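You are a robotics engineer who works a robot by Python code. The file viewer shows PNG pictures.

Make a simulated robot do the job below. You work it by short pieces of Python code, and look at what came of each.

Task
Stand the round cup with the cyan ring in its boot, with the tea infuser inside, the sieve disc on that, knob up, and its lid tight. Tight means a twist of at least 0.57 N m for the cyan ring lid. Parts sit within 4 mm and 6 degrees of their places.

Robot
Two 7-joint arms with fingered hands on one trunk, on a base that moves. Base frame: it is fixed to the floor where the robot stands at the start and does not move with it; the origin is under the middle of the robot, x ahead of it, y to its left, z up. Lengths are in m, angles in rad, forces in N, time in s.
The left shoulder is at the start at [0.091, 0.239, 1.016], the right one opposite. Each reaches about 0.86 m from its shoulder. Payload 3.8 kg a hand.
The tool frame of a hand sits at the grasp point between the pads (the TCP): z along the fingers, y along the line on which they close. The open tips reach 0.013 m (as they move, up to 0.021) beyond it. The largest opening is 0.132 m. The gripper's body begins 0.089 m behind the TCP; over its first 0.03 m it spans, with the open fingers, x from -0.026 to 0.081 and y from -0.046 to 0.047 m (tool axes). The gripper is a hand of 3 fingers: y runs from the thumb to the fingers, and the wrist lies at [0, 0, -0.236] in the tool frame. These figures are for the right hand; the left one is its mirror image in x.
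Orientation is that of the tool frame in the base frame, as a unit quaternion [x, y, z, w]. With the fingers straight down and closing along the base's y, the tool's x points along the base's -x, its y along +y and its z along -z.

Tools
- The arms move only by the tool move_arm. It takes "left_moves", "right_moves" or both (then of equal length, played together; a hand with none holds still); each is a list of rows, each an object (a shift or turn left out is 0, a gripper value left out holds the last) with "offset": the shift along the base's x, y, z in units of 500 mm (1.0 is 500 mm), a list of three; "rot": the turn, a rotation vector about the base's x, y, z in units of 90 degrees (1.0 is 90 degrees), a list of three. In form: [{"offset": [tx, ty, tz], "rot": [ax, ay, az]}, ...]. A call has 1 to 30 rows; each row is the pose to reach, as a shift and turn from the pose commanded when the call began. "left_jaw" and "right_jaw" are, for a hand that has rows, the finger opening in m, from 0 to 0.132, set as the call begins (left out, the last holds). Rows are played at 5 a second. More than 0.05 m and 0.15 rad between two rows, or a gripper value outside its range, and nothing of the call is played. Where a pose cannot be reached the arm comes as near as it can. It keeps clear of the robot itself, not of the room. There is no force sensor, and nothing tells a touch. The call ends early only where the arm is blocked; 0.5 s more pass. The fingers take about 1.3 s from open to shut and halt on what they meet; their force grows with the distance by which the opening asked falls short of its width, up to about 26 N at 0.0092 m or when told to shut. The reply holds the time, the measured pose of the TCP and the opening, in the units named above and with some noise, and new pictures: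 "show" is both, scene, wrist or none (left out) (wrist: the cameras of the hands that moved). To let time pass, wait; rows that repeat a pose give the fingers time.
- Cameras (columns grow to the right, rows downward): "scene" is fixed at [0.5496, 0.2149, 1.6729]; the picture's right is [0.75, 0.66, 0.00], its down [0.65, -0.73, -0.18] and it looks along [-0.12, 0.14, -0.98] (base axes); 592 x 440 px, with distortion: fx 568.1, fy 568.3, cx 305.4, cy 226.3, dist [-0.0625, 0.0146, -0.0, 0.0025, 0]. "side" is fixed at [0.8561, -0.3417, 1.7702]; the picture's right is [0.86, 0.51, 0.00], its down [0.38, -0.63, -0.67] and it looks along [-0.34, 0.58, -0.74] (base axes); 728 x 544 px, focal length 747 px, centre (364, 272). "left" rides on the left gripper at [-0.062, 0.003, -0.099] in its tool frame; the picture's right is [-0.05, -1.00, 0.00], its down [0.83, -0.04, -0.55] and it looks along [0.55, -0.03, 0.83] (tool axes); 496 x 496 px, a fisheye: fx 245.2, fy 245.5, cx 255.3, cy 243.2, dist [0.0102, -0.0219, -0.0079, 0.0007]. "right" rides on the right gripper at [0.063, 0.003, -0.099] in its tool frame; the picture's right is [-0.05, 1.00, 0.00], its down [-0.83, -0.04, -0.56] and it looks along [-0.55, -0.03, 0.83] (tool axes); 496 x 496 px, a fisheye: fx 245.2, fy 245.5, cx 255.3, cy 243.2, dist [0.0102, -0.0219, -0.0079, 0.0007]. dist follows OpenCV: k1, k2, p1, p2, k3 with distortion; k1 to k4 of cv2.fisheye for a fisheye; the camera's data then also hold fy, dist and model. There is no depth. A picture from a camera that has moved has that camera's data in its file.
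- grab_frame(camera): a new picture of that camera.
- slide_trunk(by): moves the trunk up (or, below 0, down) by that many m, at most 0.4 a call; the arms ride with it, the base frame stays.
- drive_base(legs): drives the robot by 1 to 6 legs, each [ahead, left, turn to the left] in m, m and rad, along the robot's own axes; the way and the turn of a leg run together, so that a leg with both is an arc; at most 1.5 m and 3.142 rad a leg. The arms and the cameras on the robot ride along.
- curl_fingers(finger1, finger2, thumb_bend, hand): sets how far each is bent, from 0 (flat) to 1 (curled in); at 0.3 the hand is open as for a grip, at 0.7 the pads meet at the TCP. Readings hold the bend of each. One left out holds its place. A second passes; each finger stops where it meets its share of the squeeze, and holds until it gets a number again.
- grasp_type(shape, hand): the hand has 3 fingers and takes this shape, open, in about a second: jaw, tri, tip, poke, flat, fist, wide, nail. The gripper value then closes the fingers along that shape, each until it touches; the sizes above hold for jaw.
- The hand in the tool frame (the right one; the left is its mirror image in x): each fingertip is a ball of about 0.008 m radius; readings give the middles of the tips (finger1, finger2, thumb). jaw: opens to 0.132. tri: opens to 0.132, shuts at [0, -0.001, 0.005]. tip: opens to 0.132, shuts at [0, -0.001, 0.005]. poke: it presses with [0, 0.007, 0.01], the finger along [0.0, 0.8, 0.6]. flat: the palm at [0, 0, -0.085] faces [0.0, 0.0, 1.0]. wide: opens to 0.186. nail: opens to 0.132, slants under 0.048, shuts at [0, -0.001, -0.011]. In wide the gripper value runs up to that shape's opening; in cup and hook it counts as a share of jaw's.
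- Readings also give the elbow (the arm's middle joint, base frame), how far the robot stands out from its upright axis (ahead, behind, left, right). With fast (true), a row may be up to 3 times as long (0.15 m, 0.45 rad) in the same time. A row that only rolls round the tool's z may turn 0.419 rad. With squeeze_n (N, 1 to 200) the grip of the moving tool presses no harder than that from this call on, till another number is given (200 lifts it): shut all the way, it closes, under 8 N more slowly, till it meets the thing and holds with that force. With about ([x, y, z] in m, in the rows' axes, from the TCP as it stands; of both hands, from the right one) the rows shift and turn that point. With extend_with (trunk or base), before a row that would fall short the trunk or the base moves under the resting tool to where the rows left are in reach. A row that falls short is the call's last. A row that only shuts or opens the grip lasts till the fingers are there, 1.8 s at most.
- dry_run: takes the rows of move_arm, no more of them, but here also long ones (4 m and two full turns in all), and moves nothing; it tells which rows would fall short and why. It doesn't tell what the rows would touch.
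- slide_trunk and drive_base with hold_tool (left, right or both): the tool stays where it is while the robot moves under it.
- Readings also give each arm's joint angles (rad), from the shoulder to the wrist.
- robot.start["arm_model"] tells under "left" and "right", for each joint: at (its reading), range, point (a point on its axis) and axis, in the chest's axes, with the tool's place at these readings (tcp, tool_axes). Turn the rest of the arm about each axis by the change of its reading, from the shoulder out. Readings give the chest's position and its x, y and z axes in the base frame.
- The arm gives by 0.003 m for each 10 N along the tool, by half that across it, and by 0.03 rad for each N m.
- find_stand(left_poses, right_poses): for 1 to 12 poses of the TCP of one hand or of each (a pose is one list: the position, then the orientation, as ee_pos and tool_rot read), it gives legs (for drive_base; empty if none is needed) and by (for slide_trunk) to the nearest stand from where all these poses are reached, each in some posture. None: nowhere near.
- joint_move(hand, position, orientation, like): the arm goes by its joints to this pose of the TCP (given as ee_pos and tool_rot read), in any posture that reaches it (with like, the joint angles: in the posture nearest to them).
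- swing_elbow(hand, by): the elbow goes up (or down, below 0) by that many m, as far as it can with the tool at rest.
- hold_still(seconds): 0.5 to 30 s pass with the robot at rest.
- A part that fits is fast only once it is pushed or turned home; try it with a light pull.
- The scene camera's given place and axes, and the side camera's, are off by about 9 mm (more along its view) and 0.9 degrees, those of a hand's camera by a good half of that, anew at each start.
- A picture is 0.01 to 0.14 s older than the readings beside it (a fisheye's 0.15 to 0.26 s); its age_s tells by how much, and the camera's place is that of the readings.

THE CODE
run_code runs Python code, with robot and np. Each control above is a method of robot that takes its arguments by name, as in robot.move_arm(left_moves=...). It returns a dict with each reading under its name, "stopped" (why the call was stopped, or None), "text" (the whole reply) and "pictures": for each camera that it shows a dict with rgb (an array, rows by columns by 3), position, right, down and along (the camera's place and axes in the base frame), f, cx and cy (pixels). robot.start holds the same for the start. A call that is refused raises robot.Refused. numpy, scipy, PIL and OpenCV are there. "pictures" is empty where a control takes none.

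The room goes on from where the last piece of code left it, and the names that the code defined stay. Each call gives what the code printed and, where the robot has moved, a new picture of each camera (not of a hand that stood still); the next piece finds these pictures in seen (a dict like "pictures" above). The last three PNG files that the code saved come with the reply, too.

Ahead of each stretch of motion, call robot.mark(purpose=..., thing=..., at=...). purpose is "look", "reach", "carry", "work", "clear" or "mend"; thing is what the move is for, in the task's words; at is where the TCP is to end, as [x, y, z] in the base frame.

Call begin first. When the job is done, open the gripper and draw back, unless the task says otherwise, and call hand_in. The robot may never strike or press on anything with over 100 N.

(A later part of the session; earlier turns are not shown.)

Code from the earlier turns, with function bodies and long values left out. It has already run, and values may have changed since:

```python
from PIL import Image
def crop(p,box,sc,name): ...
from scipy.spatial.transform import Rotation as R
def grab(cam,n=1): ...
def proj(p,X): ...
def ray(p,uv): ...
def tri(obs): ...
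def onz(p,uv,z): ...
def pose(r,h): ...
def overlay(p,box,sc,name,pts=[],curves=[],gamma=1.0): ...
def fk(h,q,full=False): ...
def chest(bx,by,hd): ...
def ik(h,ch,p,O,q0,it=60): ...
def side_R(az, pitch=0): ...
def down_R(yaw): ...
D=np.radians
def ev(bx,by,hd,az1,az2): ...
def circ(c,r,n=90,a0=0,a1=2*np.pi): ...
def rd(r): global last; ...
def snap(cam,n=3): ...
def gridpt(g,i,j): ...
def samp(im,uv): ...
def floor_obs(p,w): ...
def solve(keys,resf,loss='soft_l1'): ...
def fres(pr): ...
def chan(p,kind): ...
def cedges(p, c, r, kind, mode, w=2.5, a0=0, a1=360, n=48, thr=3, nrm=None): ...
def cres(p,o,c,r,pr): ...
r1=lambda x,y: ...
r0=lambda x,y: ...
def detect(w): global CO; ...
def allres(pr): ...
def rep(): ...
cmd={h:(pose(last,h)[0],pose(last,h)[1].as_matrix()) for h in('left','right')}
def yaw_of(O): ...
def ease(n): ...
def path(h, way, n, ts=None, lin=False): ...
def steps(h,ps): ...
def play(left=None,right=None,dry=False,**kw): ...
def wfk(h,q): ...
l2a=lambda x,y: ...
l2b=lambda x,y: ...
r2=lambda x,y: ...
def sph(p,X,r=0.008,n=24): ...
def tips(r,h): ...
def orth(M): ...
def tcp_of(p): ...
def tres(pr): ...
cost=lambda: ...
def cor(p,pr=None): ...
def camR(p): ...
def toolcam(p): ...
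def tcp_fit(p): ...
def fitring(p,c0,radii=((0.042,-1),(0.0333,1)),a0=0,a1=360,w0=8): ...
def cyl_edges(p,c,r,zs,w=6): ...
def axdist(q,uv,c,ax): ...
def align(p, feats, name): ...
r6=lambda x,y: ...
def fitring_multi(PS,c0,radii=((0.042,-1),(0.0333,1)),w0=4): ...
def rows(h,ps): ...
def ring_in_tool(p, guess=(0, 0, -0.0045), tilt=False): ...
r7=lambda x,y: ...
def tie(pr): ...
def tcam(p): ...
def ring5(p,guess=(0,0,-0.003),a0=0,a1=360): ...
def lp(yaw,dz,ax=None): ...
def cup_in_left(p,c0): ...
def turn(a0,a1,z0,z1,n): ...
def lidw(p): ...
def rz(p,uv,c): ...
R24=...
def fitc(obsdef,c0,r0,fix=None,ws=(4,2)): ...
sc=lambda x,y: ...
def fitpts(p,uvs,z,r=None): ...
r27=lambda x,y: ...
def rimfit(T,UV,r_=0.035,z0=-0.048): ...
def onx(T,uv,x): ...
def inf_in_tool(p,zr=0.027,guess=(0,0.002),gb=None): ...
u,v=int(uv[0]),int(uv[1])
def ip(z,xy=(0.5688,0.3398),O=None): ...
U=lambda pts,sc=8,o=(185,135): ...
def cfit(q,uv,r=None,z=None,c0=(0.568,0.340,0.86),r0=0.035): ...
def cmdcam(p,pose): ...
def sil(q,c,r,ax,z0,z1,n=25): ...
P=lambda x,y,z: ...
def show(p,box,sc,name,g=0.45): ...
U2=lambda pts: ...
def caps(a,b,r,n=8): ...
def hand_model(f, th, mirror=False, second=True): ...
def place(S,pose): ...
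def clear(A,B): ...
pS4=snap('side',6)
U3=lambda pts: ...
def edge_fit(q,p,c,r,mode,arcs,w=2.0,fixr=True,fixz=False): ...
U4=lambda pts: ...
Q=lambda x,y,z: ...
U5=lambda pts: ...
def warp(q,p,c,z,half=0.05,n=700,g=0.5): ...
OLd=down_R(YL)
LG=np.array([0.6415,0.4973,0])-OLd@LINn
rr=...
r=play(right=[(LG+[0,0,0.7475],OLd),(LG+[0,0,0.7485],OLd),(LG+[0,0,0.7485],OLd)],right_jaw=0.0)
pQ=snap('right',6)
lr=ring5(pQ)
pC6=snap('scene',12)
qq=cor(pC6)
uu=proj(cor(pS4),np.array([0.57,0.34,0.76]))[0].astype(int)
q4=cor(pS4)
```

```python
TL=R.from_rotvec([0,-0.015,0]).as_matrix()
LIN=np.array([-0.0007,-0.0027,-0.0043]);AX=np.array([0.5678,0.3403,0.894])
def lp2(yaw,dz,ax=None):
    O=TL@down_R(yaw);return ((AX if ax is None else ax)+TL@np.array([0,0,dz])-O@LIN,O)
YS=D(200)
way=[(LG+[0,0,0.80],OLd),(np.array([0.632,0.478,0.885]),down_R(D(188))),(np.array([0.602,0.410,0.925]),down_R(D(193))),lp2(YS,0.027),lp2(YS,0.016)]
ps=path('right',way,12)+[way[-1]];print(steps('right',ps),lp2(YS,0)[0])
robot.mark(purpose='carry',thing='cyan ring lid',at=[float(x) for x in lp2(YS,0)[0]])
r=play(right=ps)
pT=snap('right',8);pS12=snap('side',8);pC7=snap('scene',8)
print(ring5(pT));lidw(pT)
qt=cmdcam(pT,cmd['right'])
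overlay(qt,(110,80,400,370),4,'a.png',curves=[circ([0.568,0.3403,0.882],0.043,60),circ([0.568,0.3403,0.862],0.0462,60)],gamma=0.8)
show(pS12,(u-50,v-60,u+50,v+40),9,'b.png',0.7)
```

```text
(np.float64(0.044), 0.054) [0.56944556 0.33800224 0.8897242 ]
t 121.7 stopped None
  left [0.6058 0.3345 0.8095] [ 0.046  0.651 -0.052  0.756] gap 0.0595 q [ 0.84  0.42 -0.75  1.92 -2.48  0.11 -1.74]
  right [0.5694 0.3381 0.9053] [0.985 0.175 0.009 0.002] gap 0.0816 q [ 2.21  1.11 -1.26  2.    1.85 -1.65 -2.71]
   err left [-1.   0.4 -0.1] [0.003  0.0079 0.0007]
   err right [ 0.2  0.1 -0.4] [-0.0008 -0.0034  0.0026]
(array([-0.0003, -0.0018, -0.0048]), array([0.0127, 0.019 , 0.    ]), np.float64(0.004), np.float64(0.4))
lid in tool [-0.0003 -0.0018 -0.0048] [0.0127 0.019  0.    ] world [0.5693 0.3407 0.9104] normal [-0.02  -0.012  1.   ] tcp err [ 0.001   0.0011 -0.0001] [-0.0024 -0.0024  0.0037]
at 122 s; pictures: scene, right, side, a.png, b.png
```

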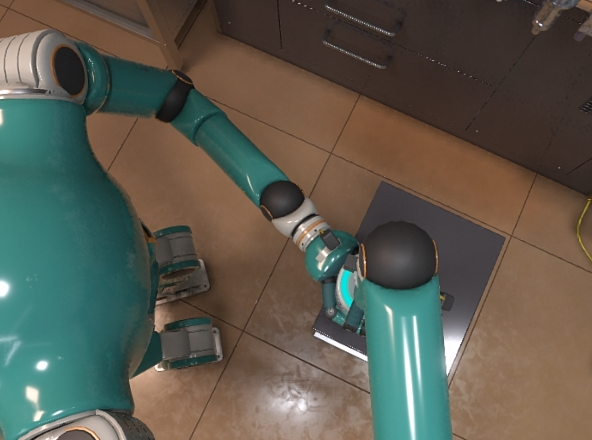

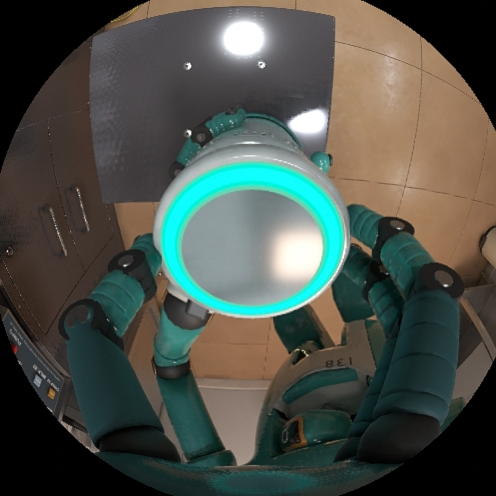

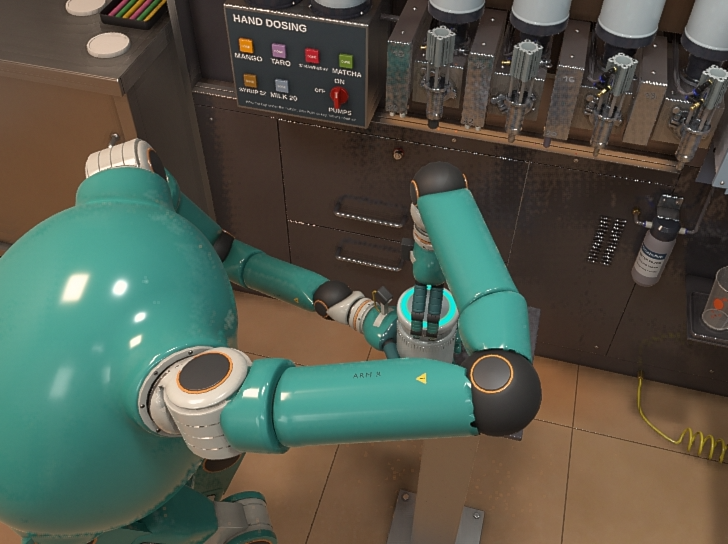

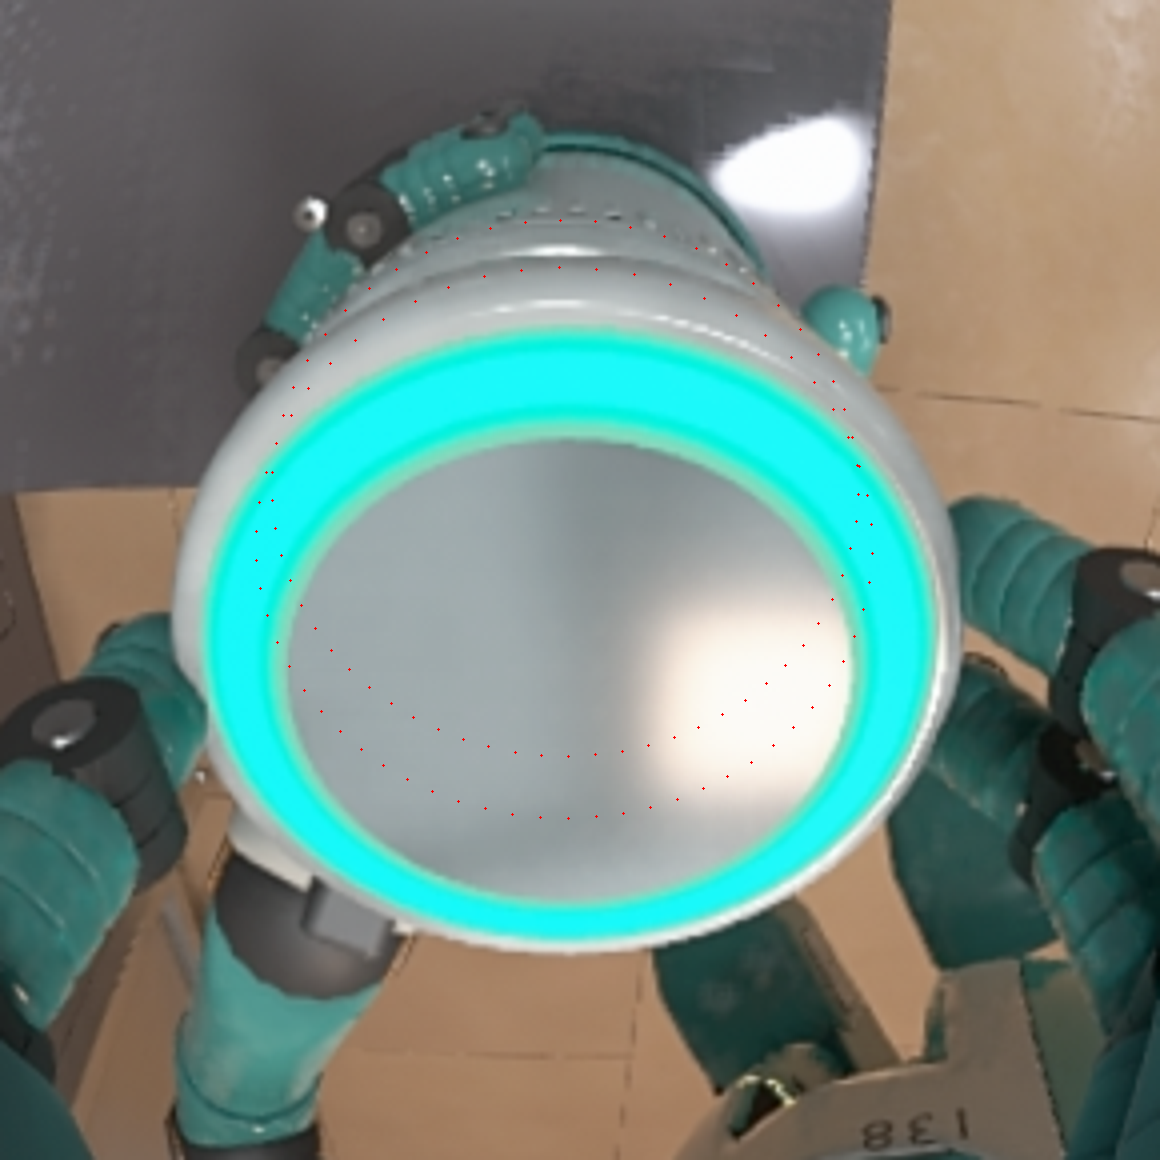

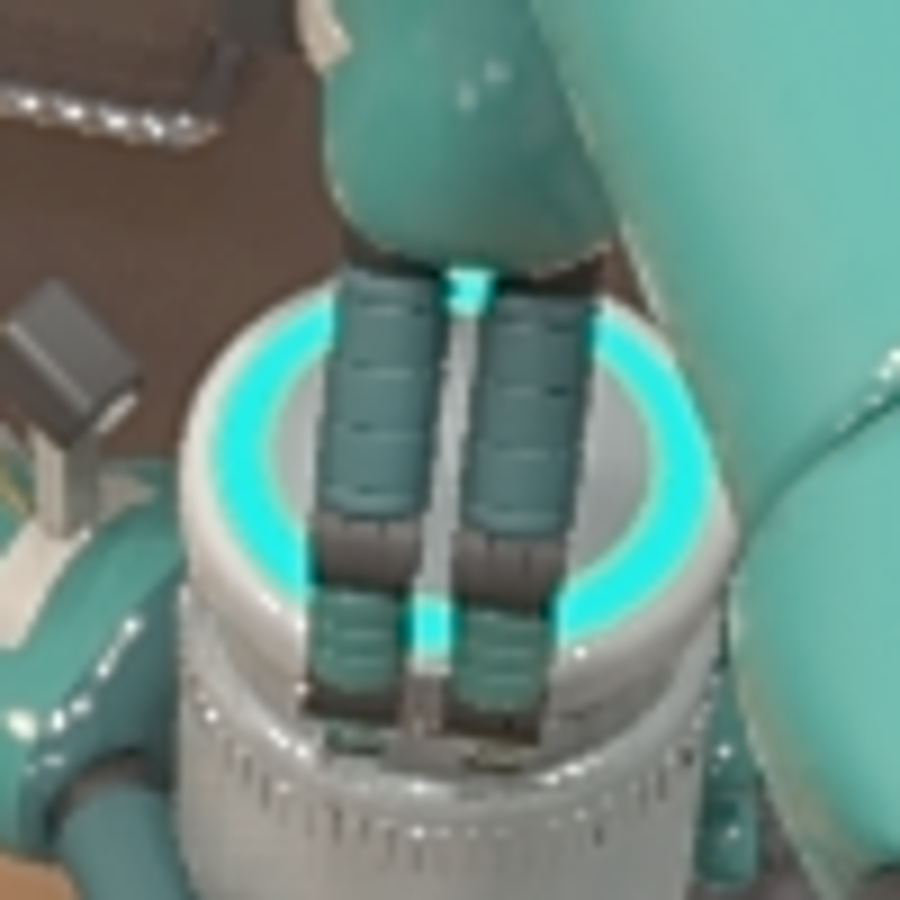

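```python
LIN=np.array([-0.0010,-0.0021,-0.0048]);AX=np.array([0.5675,0.3402,0.894])
r=play(right=[lp2(YS,z) for z in(0.012,0.007,0.003,0.0,-0.0015,-0.002)])
pU=snap('right',6);pS13=snap('side',6)
lidw(pU)
show(pS13,(u-50,v-60,u+50,v+40),9,'b.png',0.7)
show(pU,(110,80,400,370),3,'a.png',0.8)
```

```text
t 123.2 stopped None
  left [0.6057 0.3344 0.8092] [ 0.048  0.65  -0.055  0.756] gap 0.0595 q [ 0.84  0.43 -0.75  1.92 -2.48  0.11 -1.74]
  right [0.5695 0.3397 0.8929] [ 0.985  0.173  0.009 -0.004] gap 0.0809 q [ 2.18  1.11 -1.27  2.01  1.82 -1.62 -2.71]
   err left [-1.1  0.3 -0.4] [ 0.002   0.0064 -0.0065]
   err right [0.2 1.1 5.7] [ 0.011  -0.0013 -0.0013]
lid in tool [-0.0003 -0.0015 -0.006 ] [0.0276 0.024  0.    ] world [0.5694 0.3404 0.9001] normal [-0.016 -0.038  0.999] tcp err [0.001  0.0005 0.0069] [0.0081 0.0006 0.0006]
at 123 s; pictures: scene, right, side, b.png, a.png
```

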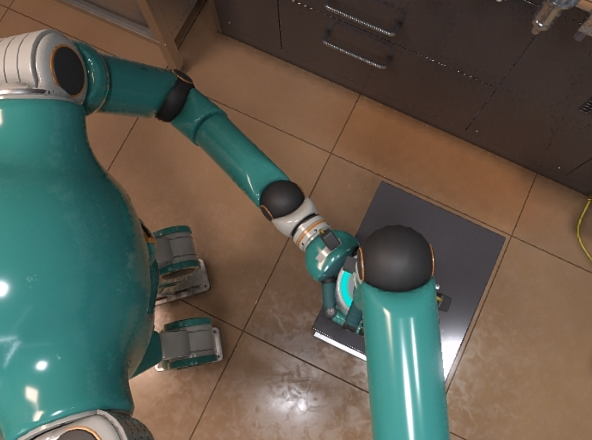

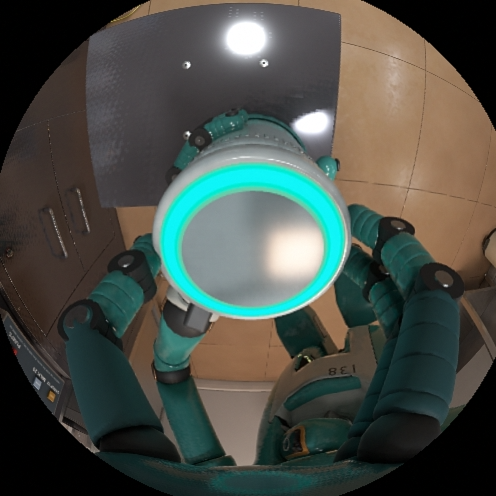

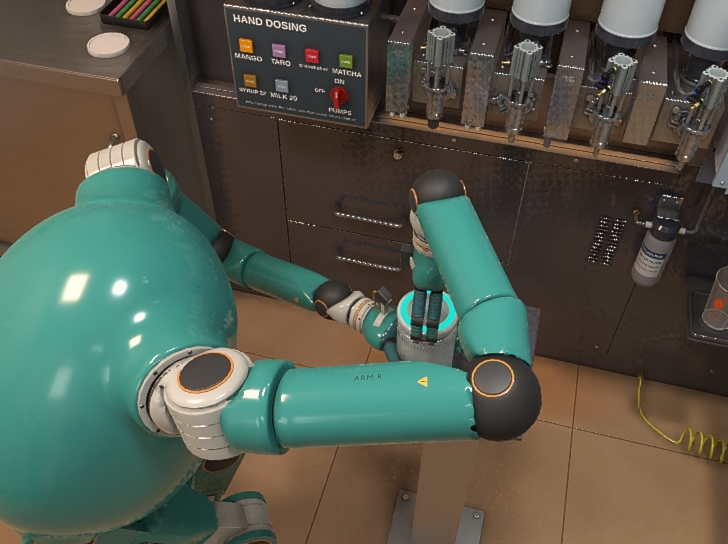

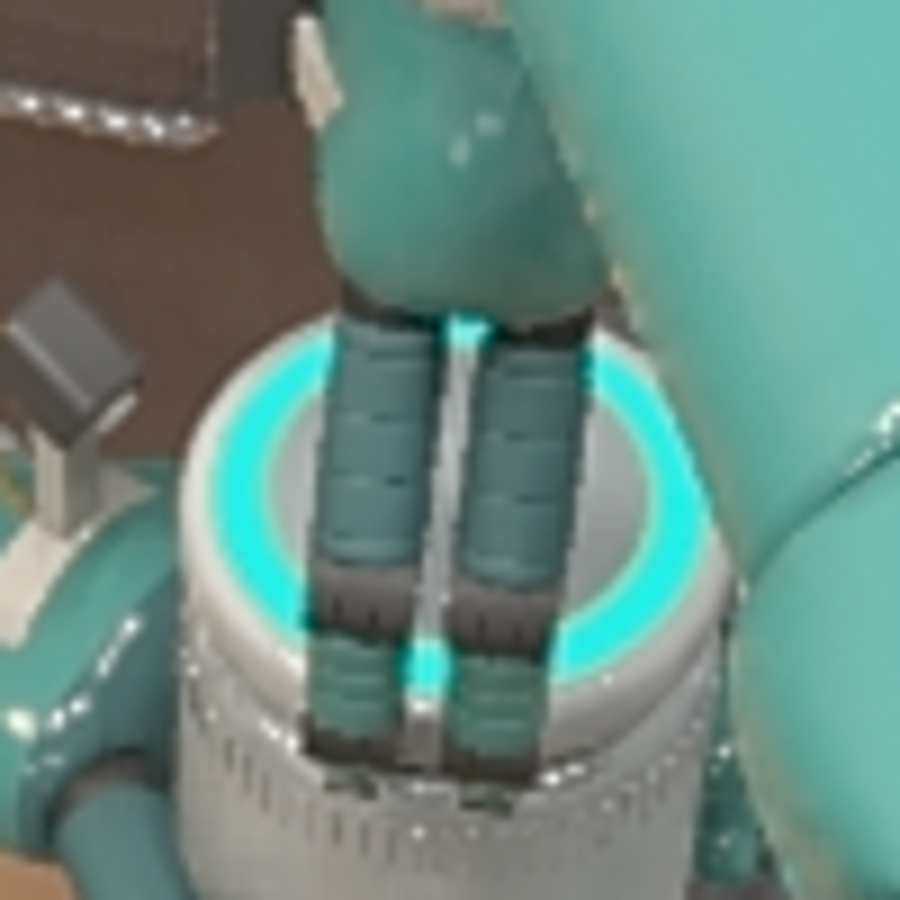

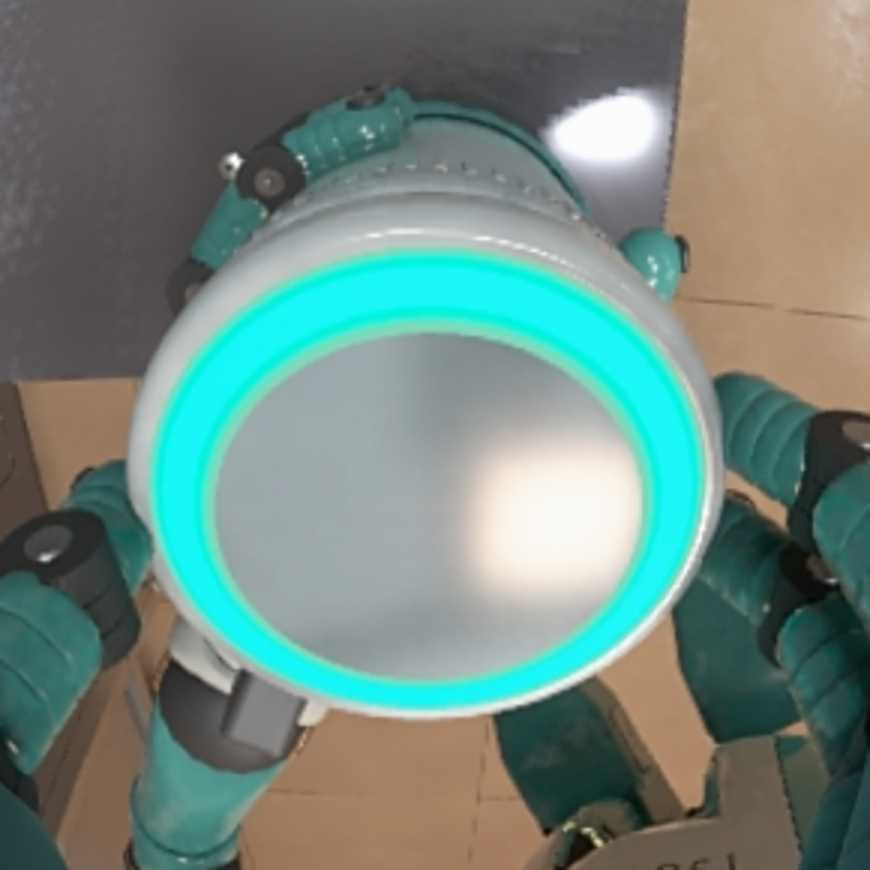

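```python
pU=snap('right',12)
ims=[]
for p_ in(pT,pU):
    ims.append(np.array(Image.fromarray((255*(p_['rgb']/255.)**0.9).astype(np.uint8)).crop((165,100,345,200)).resize((1260,700),Image.BICUBIC)))
Image.fromarray(np.vstack(ims)).save('a.png')
for nm in('R15','R16','R17a','R17','R18','R19','R20','R21','R22','R23'):
    p_=globals()[nm];t_,O_=tcp_fit(p_);yw=np.degrees(np.arctan2(-O_[1,0],-O_[0,0]))
    print(nm,'yaw',round(yw),end=' ');
    c_,tl,_,_=ring5(p_);print((t_+O_@c_).round(4),(O_@R.from_rotvec(tl-[0,0.012,0]).apply([0,0,-1])).round(3))
```

```text
R15 yaw -159 [0.5777 0.3433 0.8942] [ 0.032 -0.003  0.999]
R16 yaw -165 [0.5781 0.3405 0.8941] [ 0.045 -0.002  0.999]
R17a yaw -167 [0.5766 0.34   0.8943] [ 0.033 -0.006  0.999]
R17 yaw -168 [0.5709 0.3413 0.8934] [ 0.001 -0.005  1.   ]
R18 yaw -8 [0.5697 0.3406 0.8923] [0.014 0.006 1.   ]
R19 yaw -8 [0.569  0.3417 0.8926] [0.013 0.009 1.   ]
R20 yaw 38 [0.5733 0.344  0.8943] [0.015 0.016 1.   ]
R21 yaw 33 [0.5712 0.3406 0.8977] [0.005 0.016 1.   ]
R22 yaw 29 [0.5714 0.3406 0.8997] [0.009 0.014 1.   ]
R23 yaw 16 [0.5719 0.3399 0.903 ] [0.011 0.006 1.   ]
at 123 s; pictures: a.png
```

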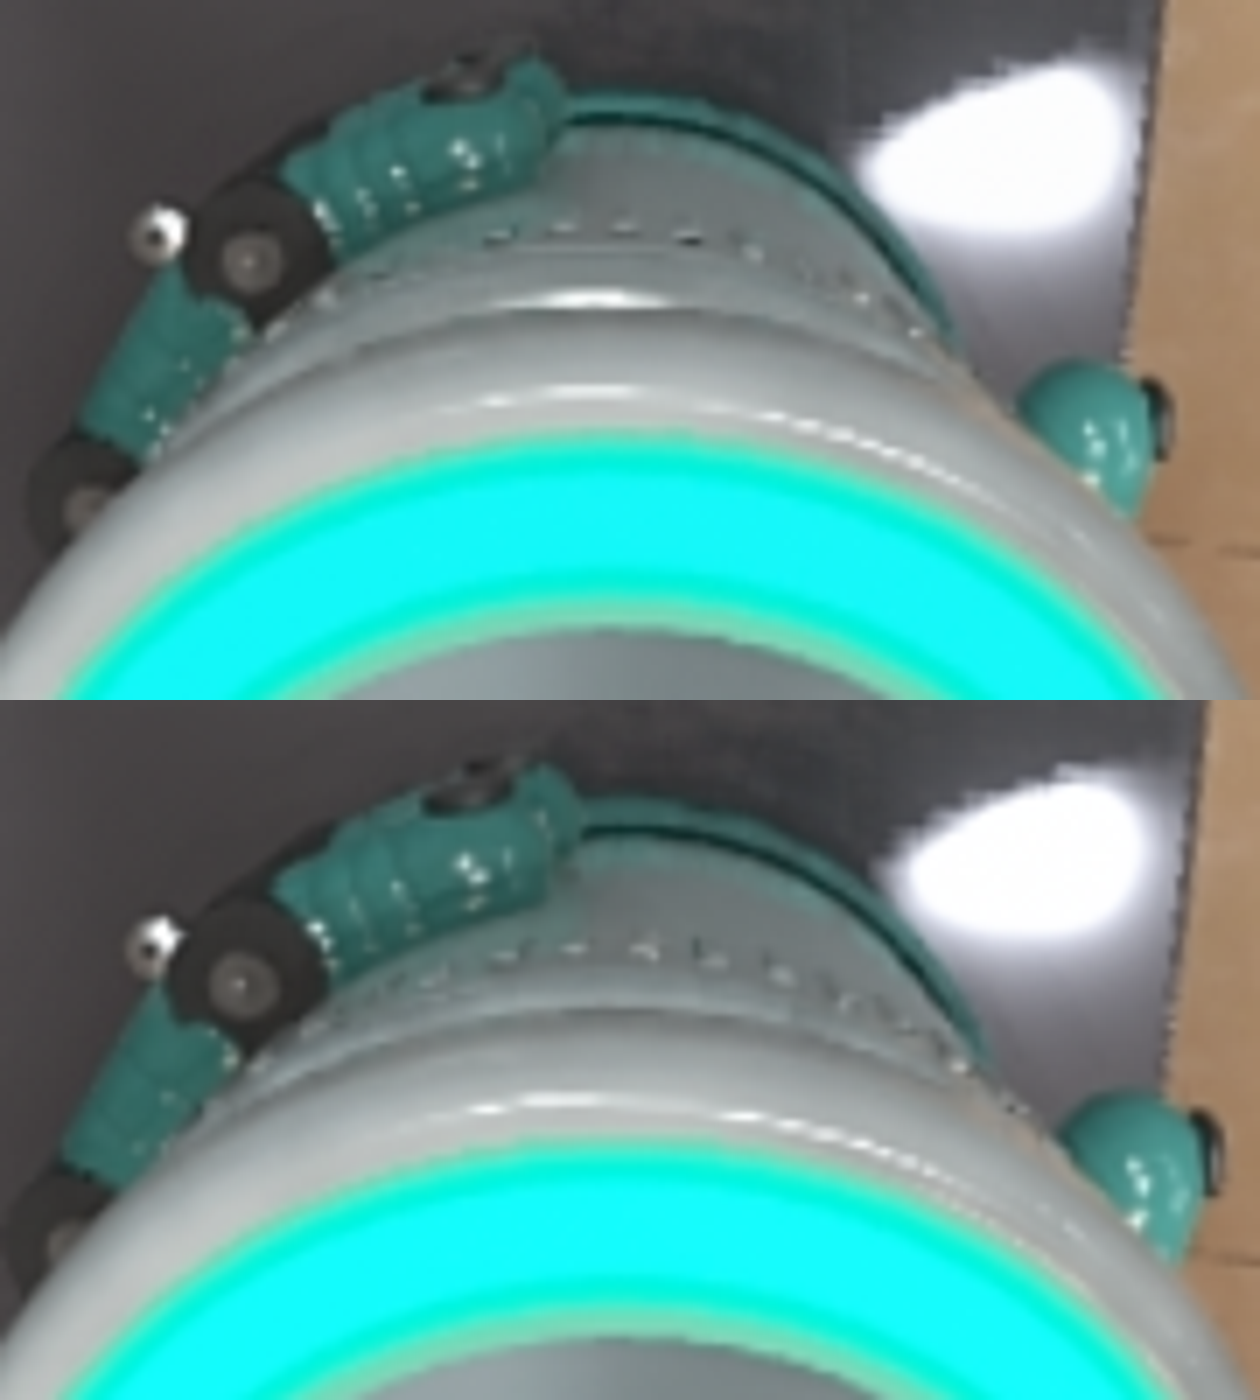

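```python
axv=np.array([-0.015,0,1]);mc=np.array([0.5685,0.3403,0.882])
ca=lambda z:mc+axv*(z-0.882)
ims=[]
for p_ in(pT,pU):
    q_=cor(p_)
    overlay(q_,(165,100,345,200),7,'t.png',curves=sil(q_,mc,0.0462,axv,0.862,0.76,14)+[circ(ca(0.853),0.0462,72,D(-60),D(100)),circ(ca(0.76),0.0515,60,D(-60),D(100))],gamma=0.9)
    ims.append(np.array(Image.open('t.png')))
Image.fromarray(np.vstack(ims)).save('a.png')
```

```text
at 123 s; pictures: t.png, a.png
```

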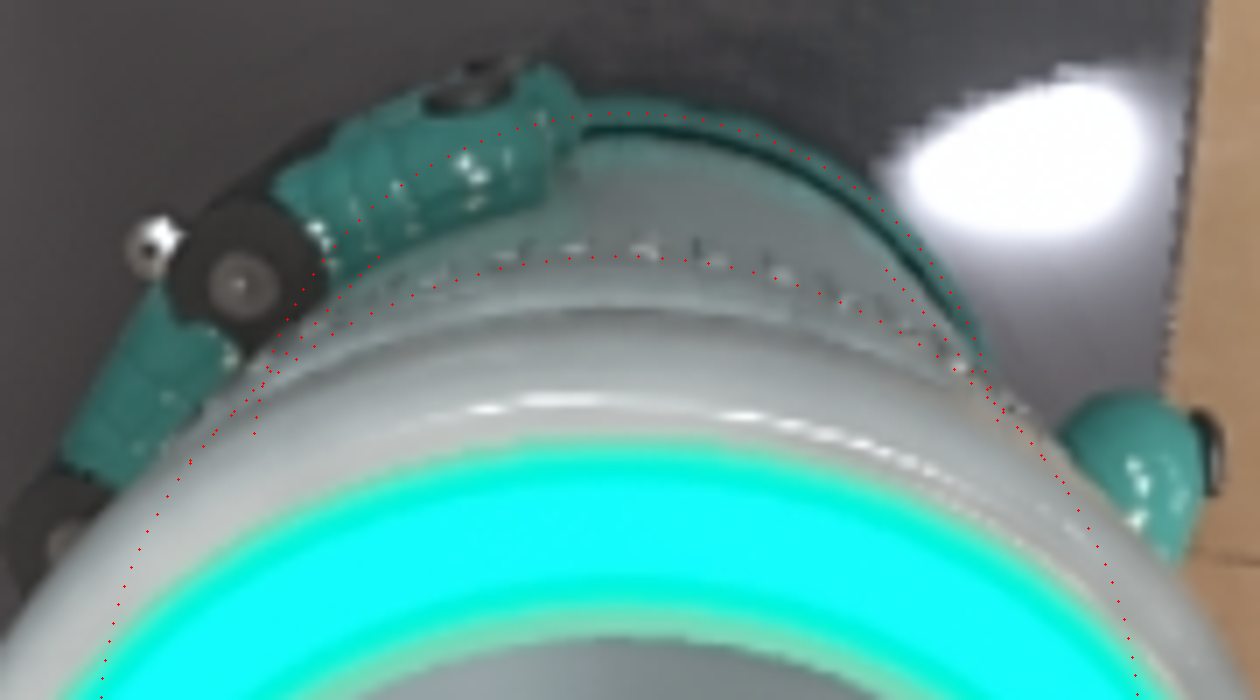

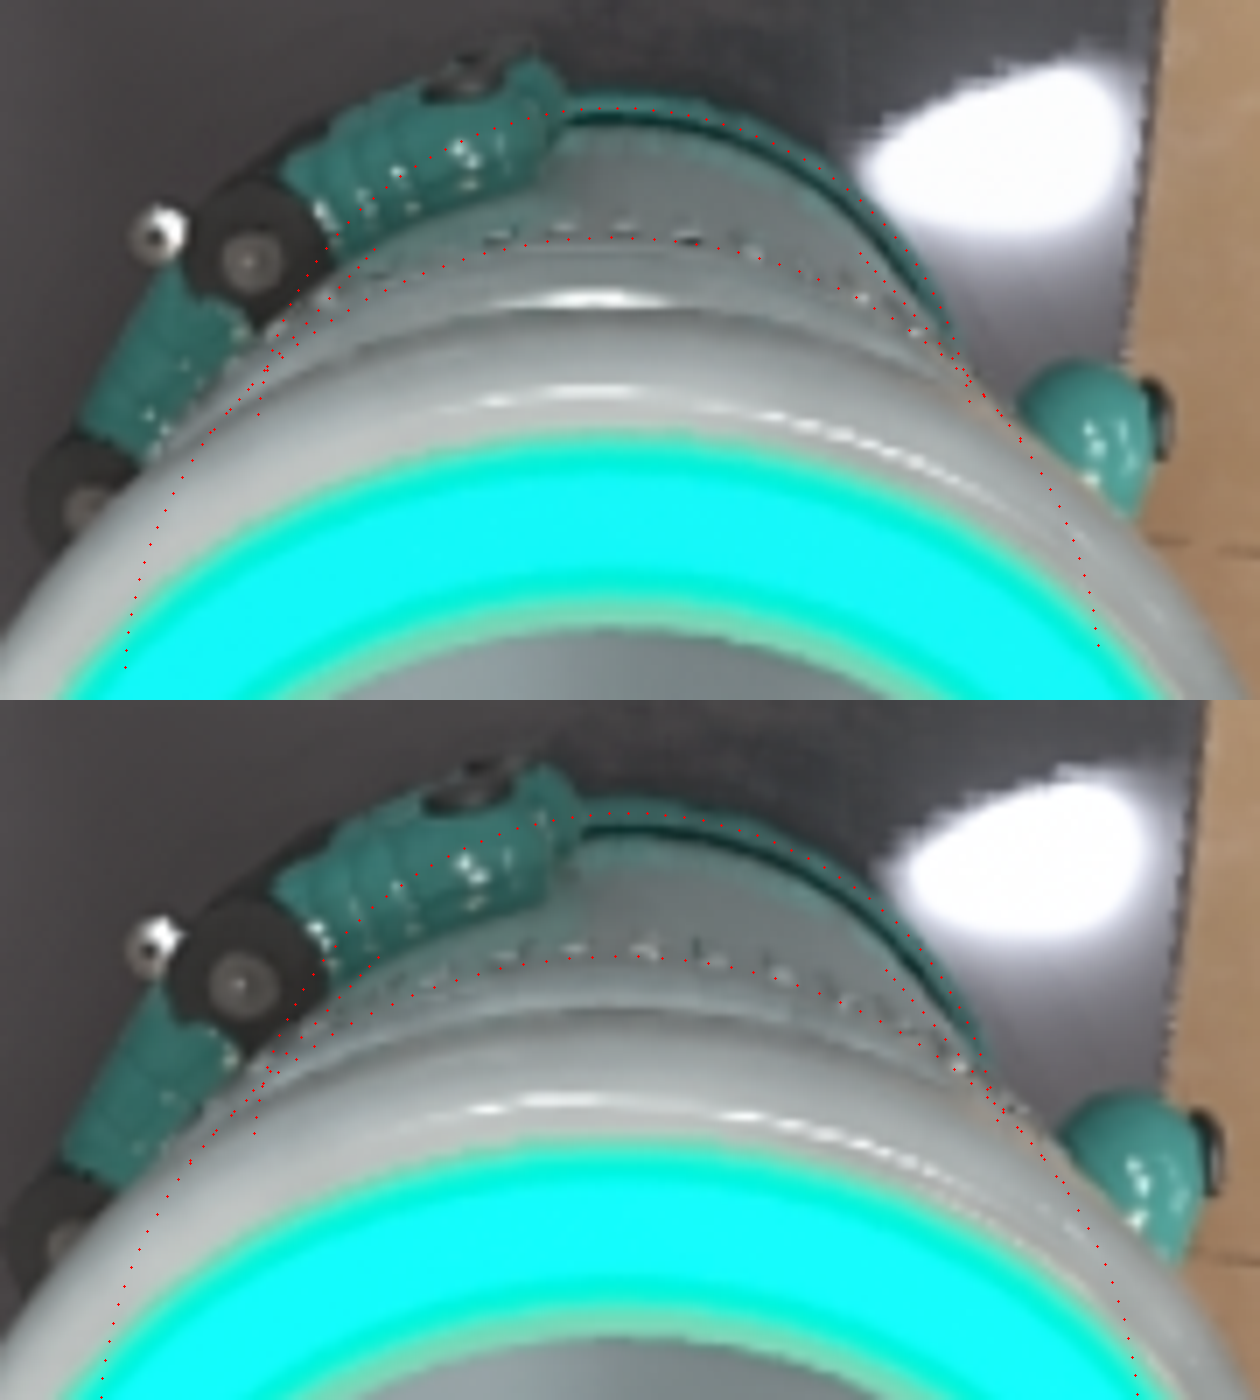

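```python
AX0_=AX.copy();AX=np.array([0.5676,0.3417,0.894])
ps=[lp2(YS,0.003,AX0_),lp2(YS,0.007,AX0_),lp2(YS,0.007),lp2(YS,0.004),lp2(YS,0.001),lp2(YS,-0.001),lp2(YS,-0.001)]
r=play(right=ps)
pV=snap('right',6);pS14=snap('side',6)
lidw(pV)
show(pS14,(u-50,v-60,u+50,v+40),9,'b.png',0.7)
show(pV,(165,100,345,200),6,'a.png',0.9)
```

```text
t 124.7 stopped None
  left [0.6055 0.3345 0.8092] [ 0.047  0.65  -0.053  0.756] gap 0.0595 q [ 0.84  0.42 -0.75  1.92 -2.48  0.11 -1.74]
  right [0.5711 0.3397 0.8918] [0.985 0.173 0.009 0.002] gap 0.0811 q [ 2.18  1.1  -1.27  2.    1.82 -1.63 -2.71]
   err left [-1.3  0.4 -0.4] [ 0.0031  0.0064 -0.0022]
   err right [ 1.8 -0.4  3.6] [-0.0008 -0.0034 -0.0013]
lid in tool [-0.0002 -0.0014 -0.0056] [0.0193 0.0061 0.    ] world [0.5701 0.3415 0.8965] normal [-0.005 -0.016  1.   ] tcp err [0.0015 0.0002 0.0027] [-0.0002 -0.0023  0.001 ]
at 125 s; pictures: scene, side, b.png, a.png
```

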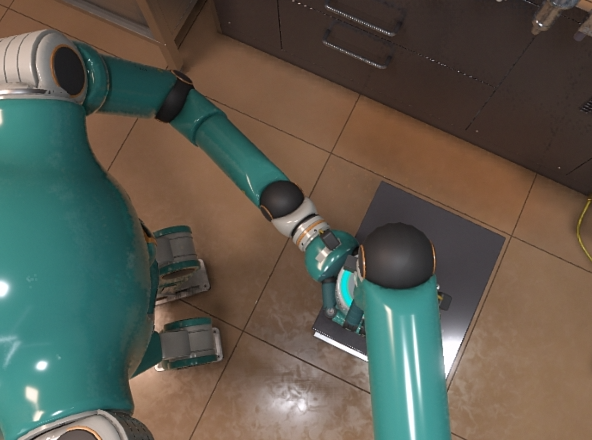

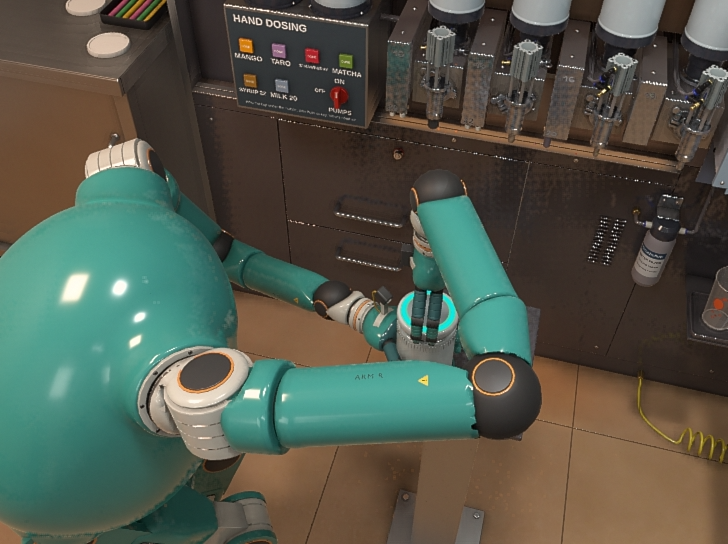

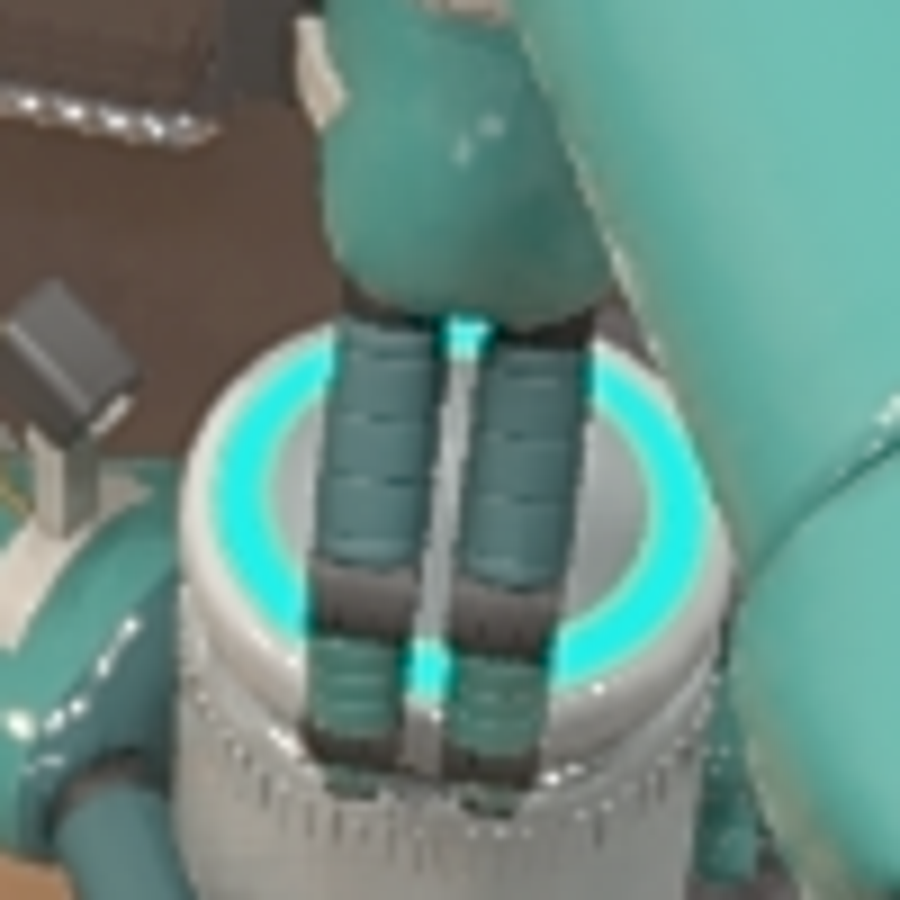

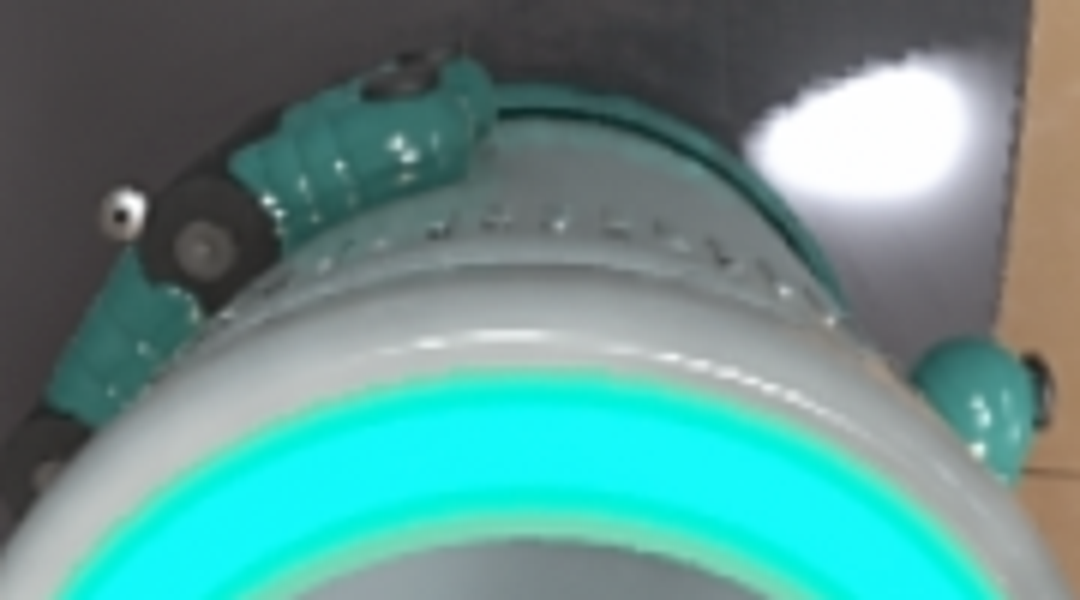

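```python
LIN=np.array([-0.0010,-0.0015,-0.0055]);AX=np.array([0.5683,0.3412,0.894])
zf=lambda a:0.0003-0.0072*a/300
robot.mark(purpose='work',thing='cyan ring lid',at=[float(x) for x in lp2(YS-D(290),zf(290))[0]])
ang=[6,18,36,56,76,96,116,134,146,150]
ps=[lp2(YS-D(a),zf(a)) for a in ang];print(steps('right',ps))
r=play(right=ps)
pW=snap('right',6);pS15=snap('side',6)
lidw(pW);print(r['right_fingertips'])
show(pS15,(u-50,v-60,u+50,v+40),9,'b.png',0.7)
```

```text
(np.float64(0.001), 0.349)
t 127.2 stopped None
  left [0.606  0.3345 0.8092] [ 0.047  0.651 -0.055  0.755] gap 0.0595 q [ 0.84  0.43 -0.75  1.92 -2.47  0.11 -1.75]
  right [0.568  0.3408 0.8852] [-0.426  0.905 -0.006  0.006] gap 0.081 q [ 2.33  1.12 -1.48  2.    1.87 -1.5  -0.12]
   err left [-0.8  0.4 -0.4] [ 0.0007  0.0094 -0.0053]
   err right [ 1.4 -0.6  0. ] [-0.0059 -0.0009  0.0072]
lid in tool [-0.0003 -0.0016 -0.0053] [0.0179 0.027  0.    ] world [0.5695 0.3408 0.8905] normal [-0.018  0.025  1.   ] tcp err [0.0015 0.0002 0.    ] [-0.0017  0.0014  0.0089]
[[0.0119, 0.0481, 0.0051], [-0.0124, 0.0487, 0.0058], [-0.0001, -0.0523, 0.004]]
at 127 s; pictures: scene, right, side, b.png
```

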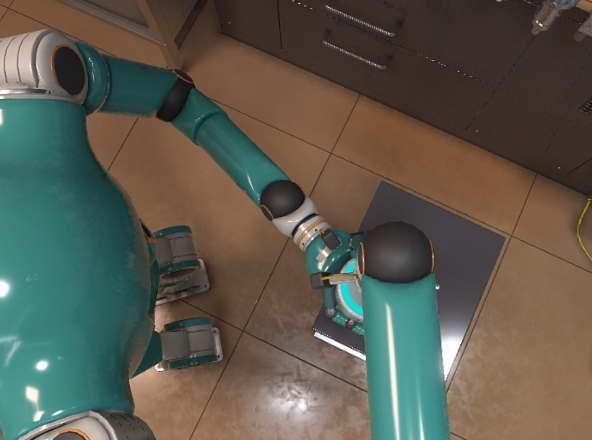

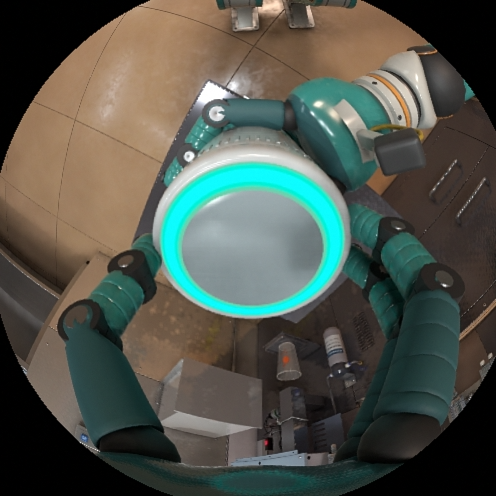

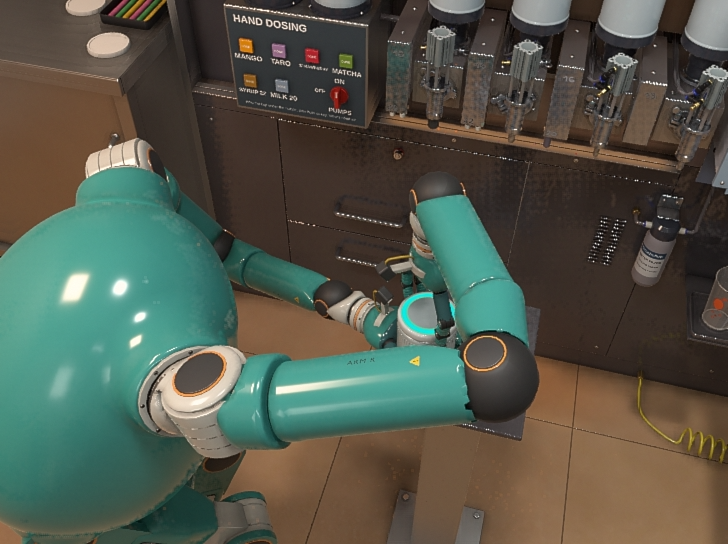

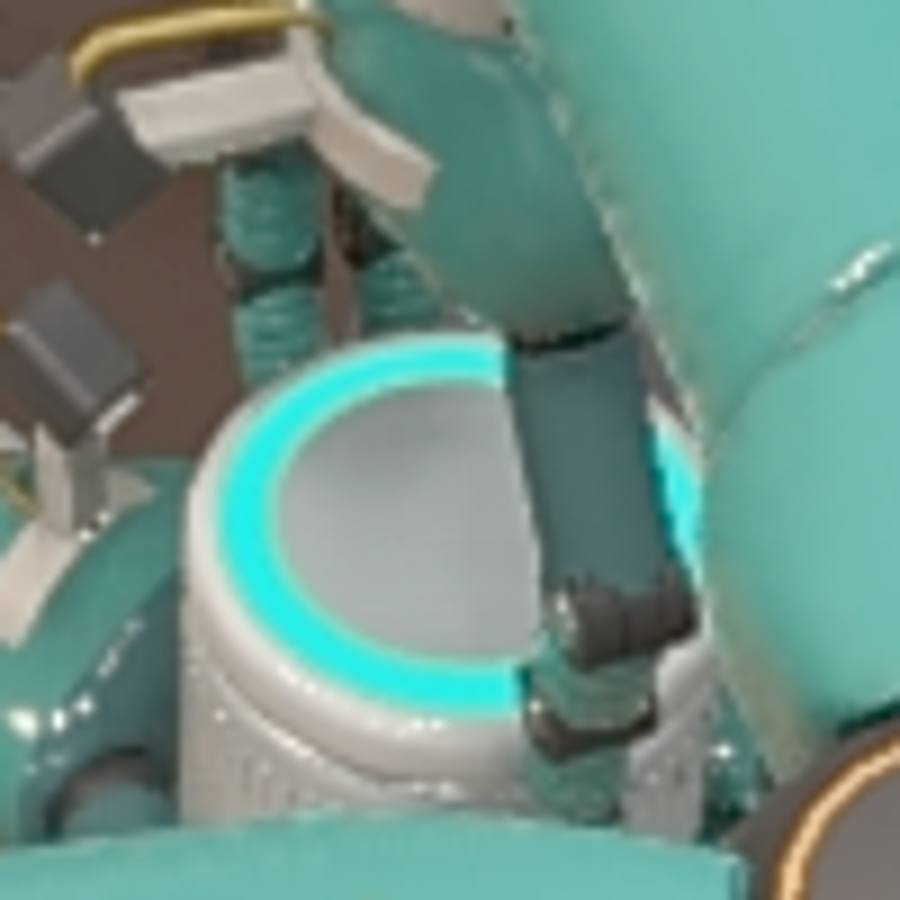

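```python
zf=lambda a:-0.0035-0.0060*(a-150)/300
ang=[157,171,190,210,228,244,255,260]
ps=[lp2(YS-D(a),zf(a)) for a in ang];print(steps('right',ps))
r=play(right=ps)
pX=snap('right',6);pS16=snap('side',6)
lidw(pX);print(r['right_fingertips'])
show(pS16,(u-50,v-60,u+50,v+40),9,'b.png',0.7)
```

```text
(np.float64(0.001), 0.349)
t 129.3 stopped None
  left [0.6052 0.3337 0.8083] [ 0.05   0.651 -0.058  0.755] gap 0.0594 q [ 0.85  0.44 -0.76  1.92 -2.46  0.1  -1.74]
  right [0.57   0.3418 0.8841] [0.495 0.869 0.004 0.008] gap 0.0805 q [ 2.47  1.12 -1.68  2.    1.93 -1.38  1.75]
   err left [-1.6 -0.4 -1.3] [ 0.0014  0.0093 -0.0137]
   err right [ 0.7 -1.   1.3] [-0.0012 -0.0029  0.0116]
lid in tool [-0.0003 -0.0018 -0.0057] [0.0134 0.0031 0.    ] world [0.5683 0.3416 0.8892] normal [-0.011  0.013  1.   ] tcp err [ 0.0005 -0.      0.0007] [ 0.0013 -0.0031  0.0108]
[[0.0119, 0.0481, 0.0051], [-0.0124, 0.0487, 0.0058], [0.0005, -0.0541, 0.0035]]
at 129 s; pictures: scene, right, side, b.png
```

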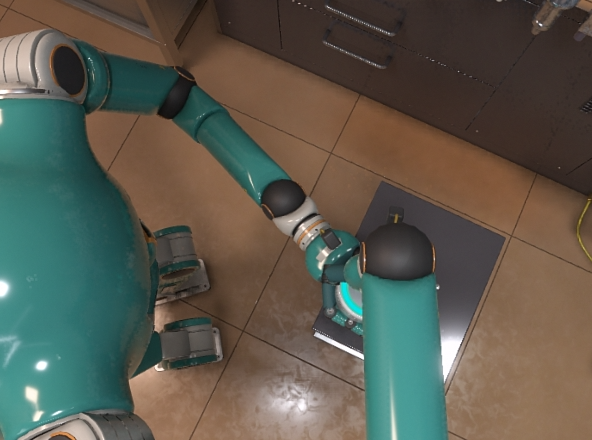

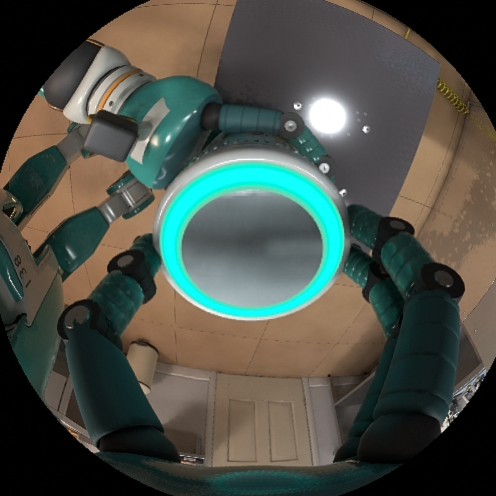

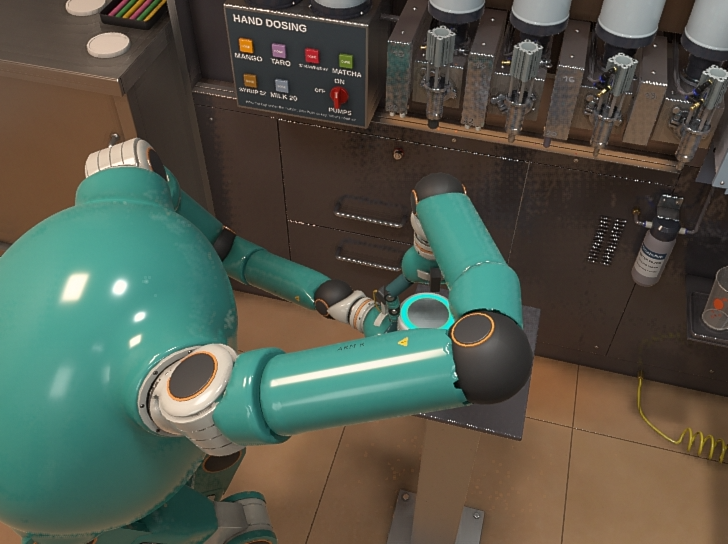

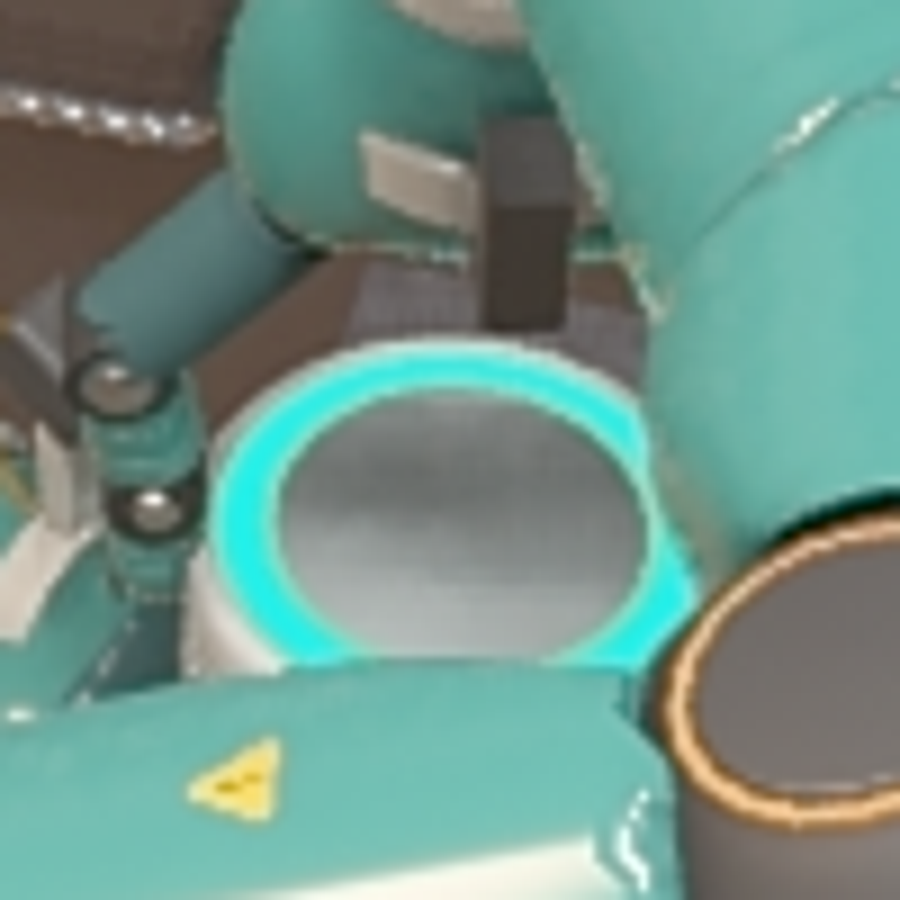

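```python
def tw(angs):
    r=play(right=[lp2(YS-D(a),zf(a)) for a in angs])
    p=snap('right',5);lidw(p);print(r['right_fingertips'],r['left_fingertips']);return p
pY=tw([265,273,280])
```

```text
t 130.2 stopped None
  left [0.6048 0.3333 0.8083] [ 0.054  0.651 -0.064  0.755] gap 0.0592 q [ 0.87  0.46 -0.77  1.92 -2.44  0.09 -1.74]
  right [0.5705 0.3418 0.8837] [0.628 0.778 0.007 0.008] gap 0.0805 q [ 2.51  1.11 -1.72  2.    1.94 -1.36  2.06]
   err left [-2.  -0.8 -1.3] [-0.0003  0.0094 -0.028 ]
   err right [ 0.7 -0.6  1.3] [ 0.0002 -0.0063  0.038 ]
lid in tool [-0.0005 -0.0017 -0.0057] [ 0.0146 -0.0032  0.    ] world [0.5693 0.3415 0.8884] normal [-0.011  0.016  1.   ] tcp err [ 0.0012 -0.      0.0003] [ 0.0011 -0.0073  0.0392]
[[0.0118, 0.048, 0.0045], [-0.0124, 0.0487, 0.0058], [0.0005, -0.0541, 0.0035]] [[-0.0121, 0.0324, 0.0039], [0.0121, 0.0314, 0.0045], [-0.0004, -0.0426, 0.0017]]
at 130 s; pictures: scene, right, side
```

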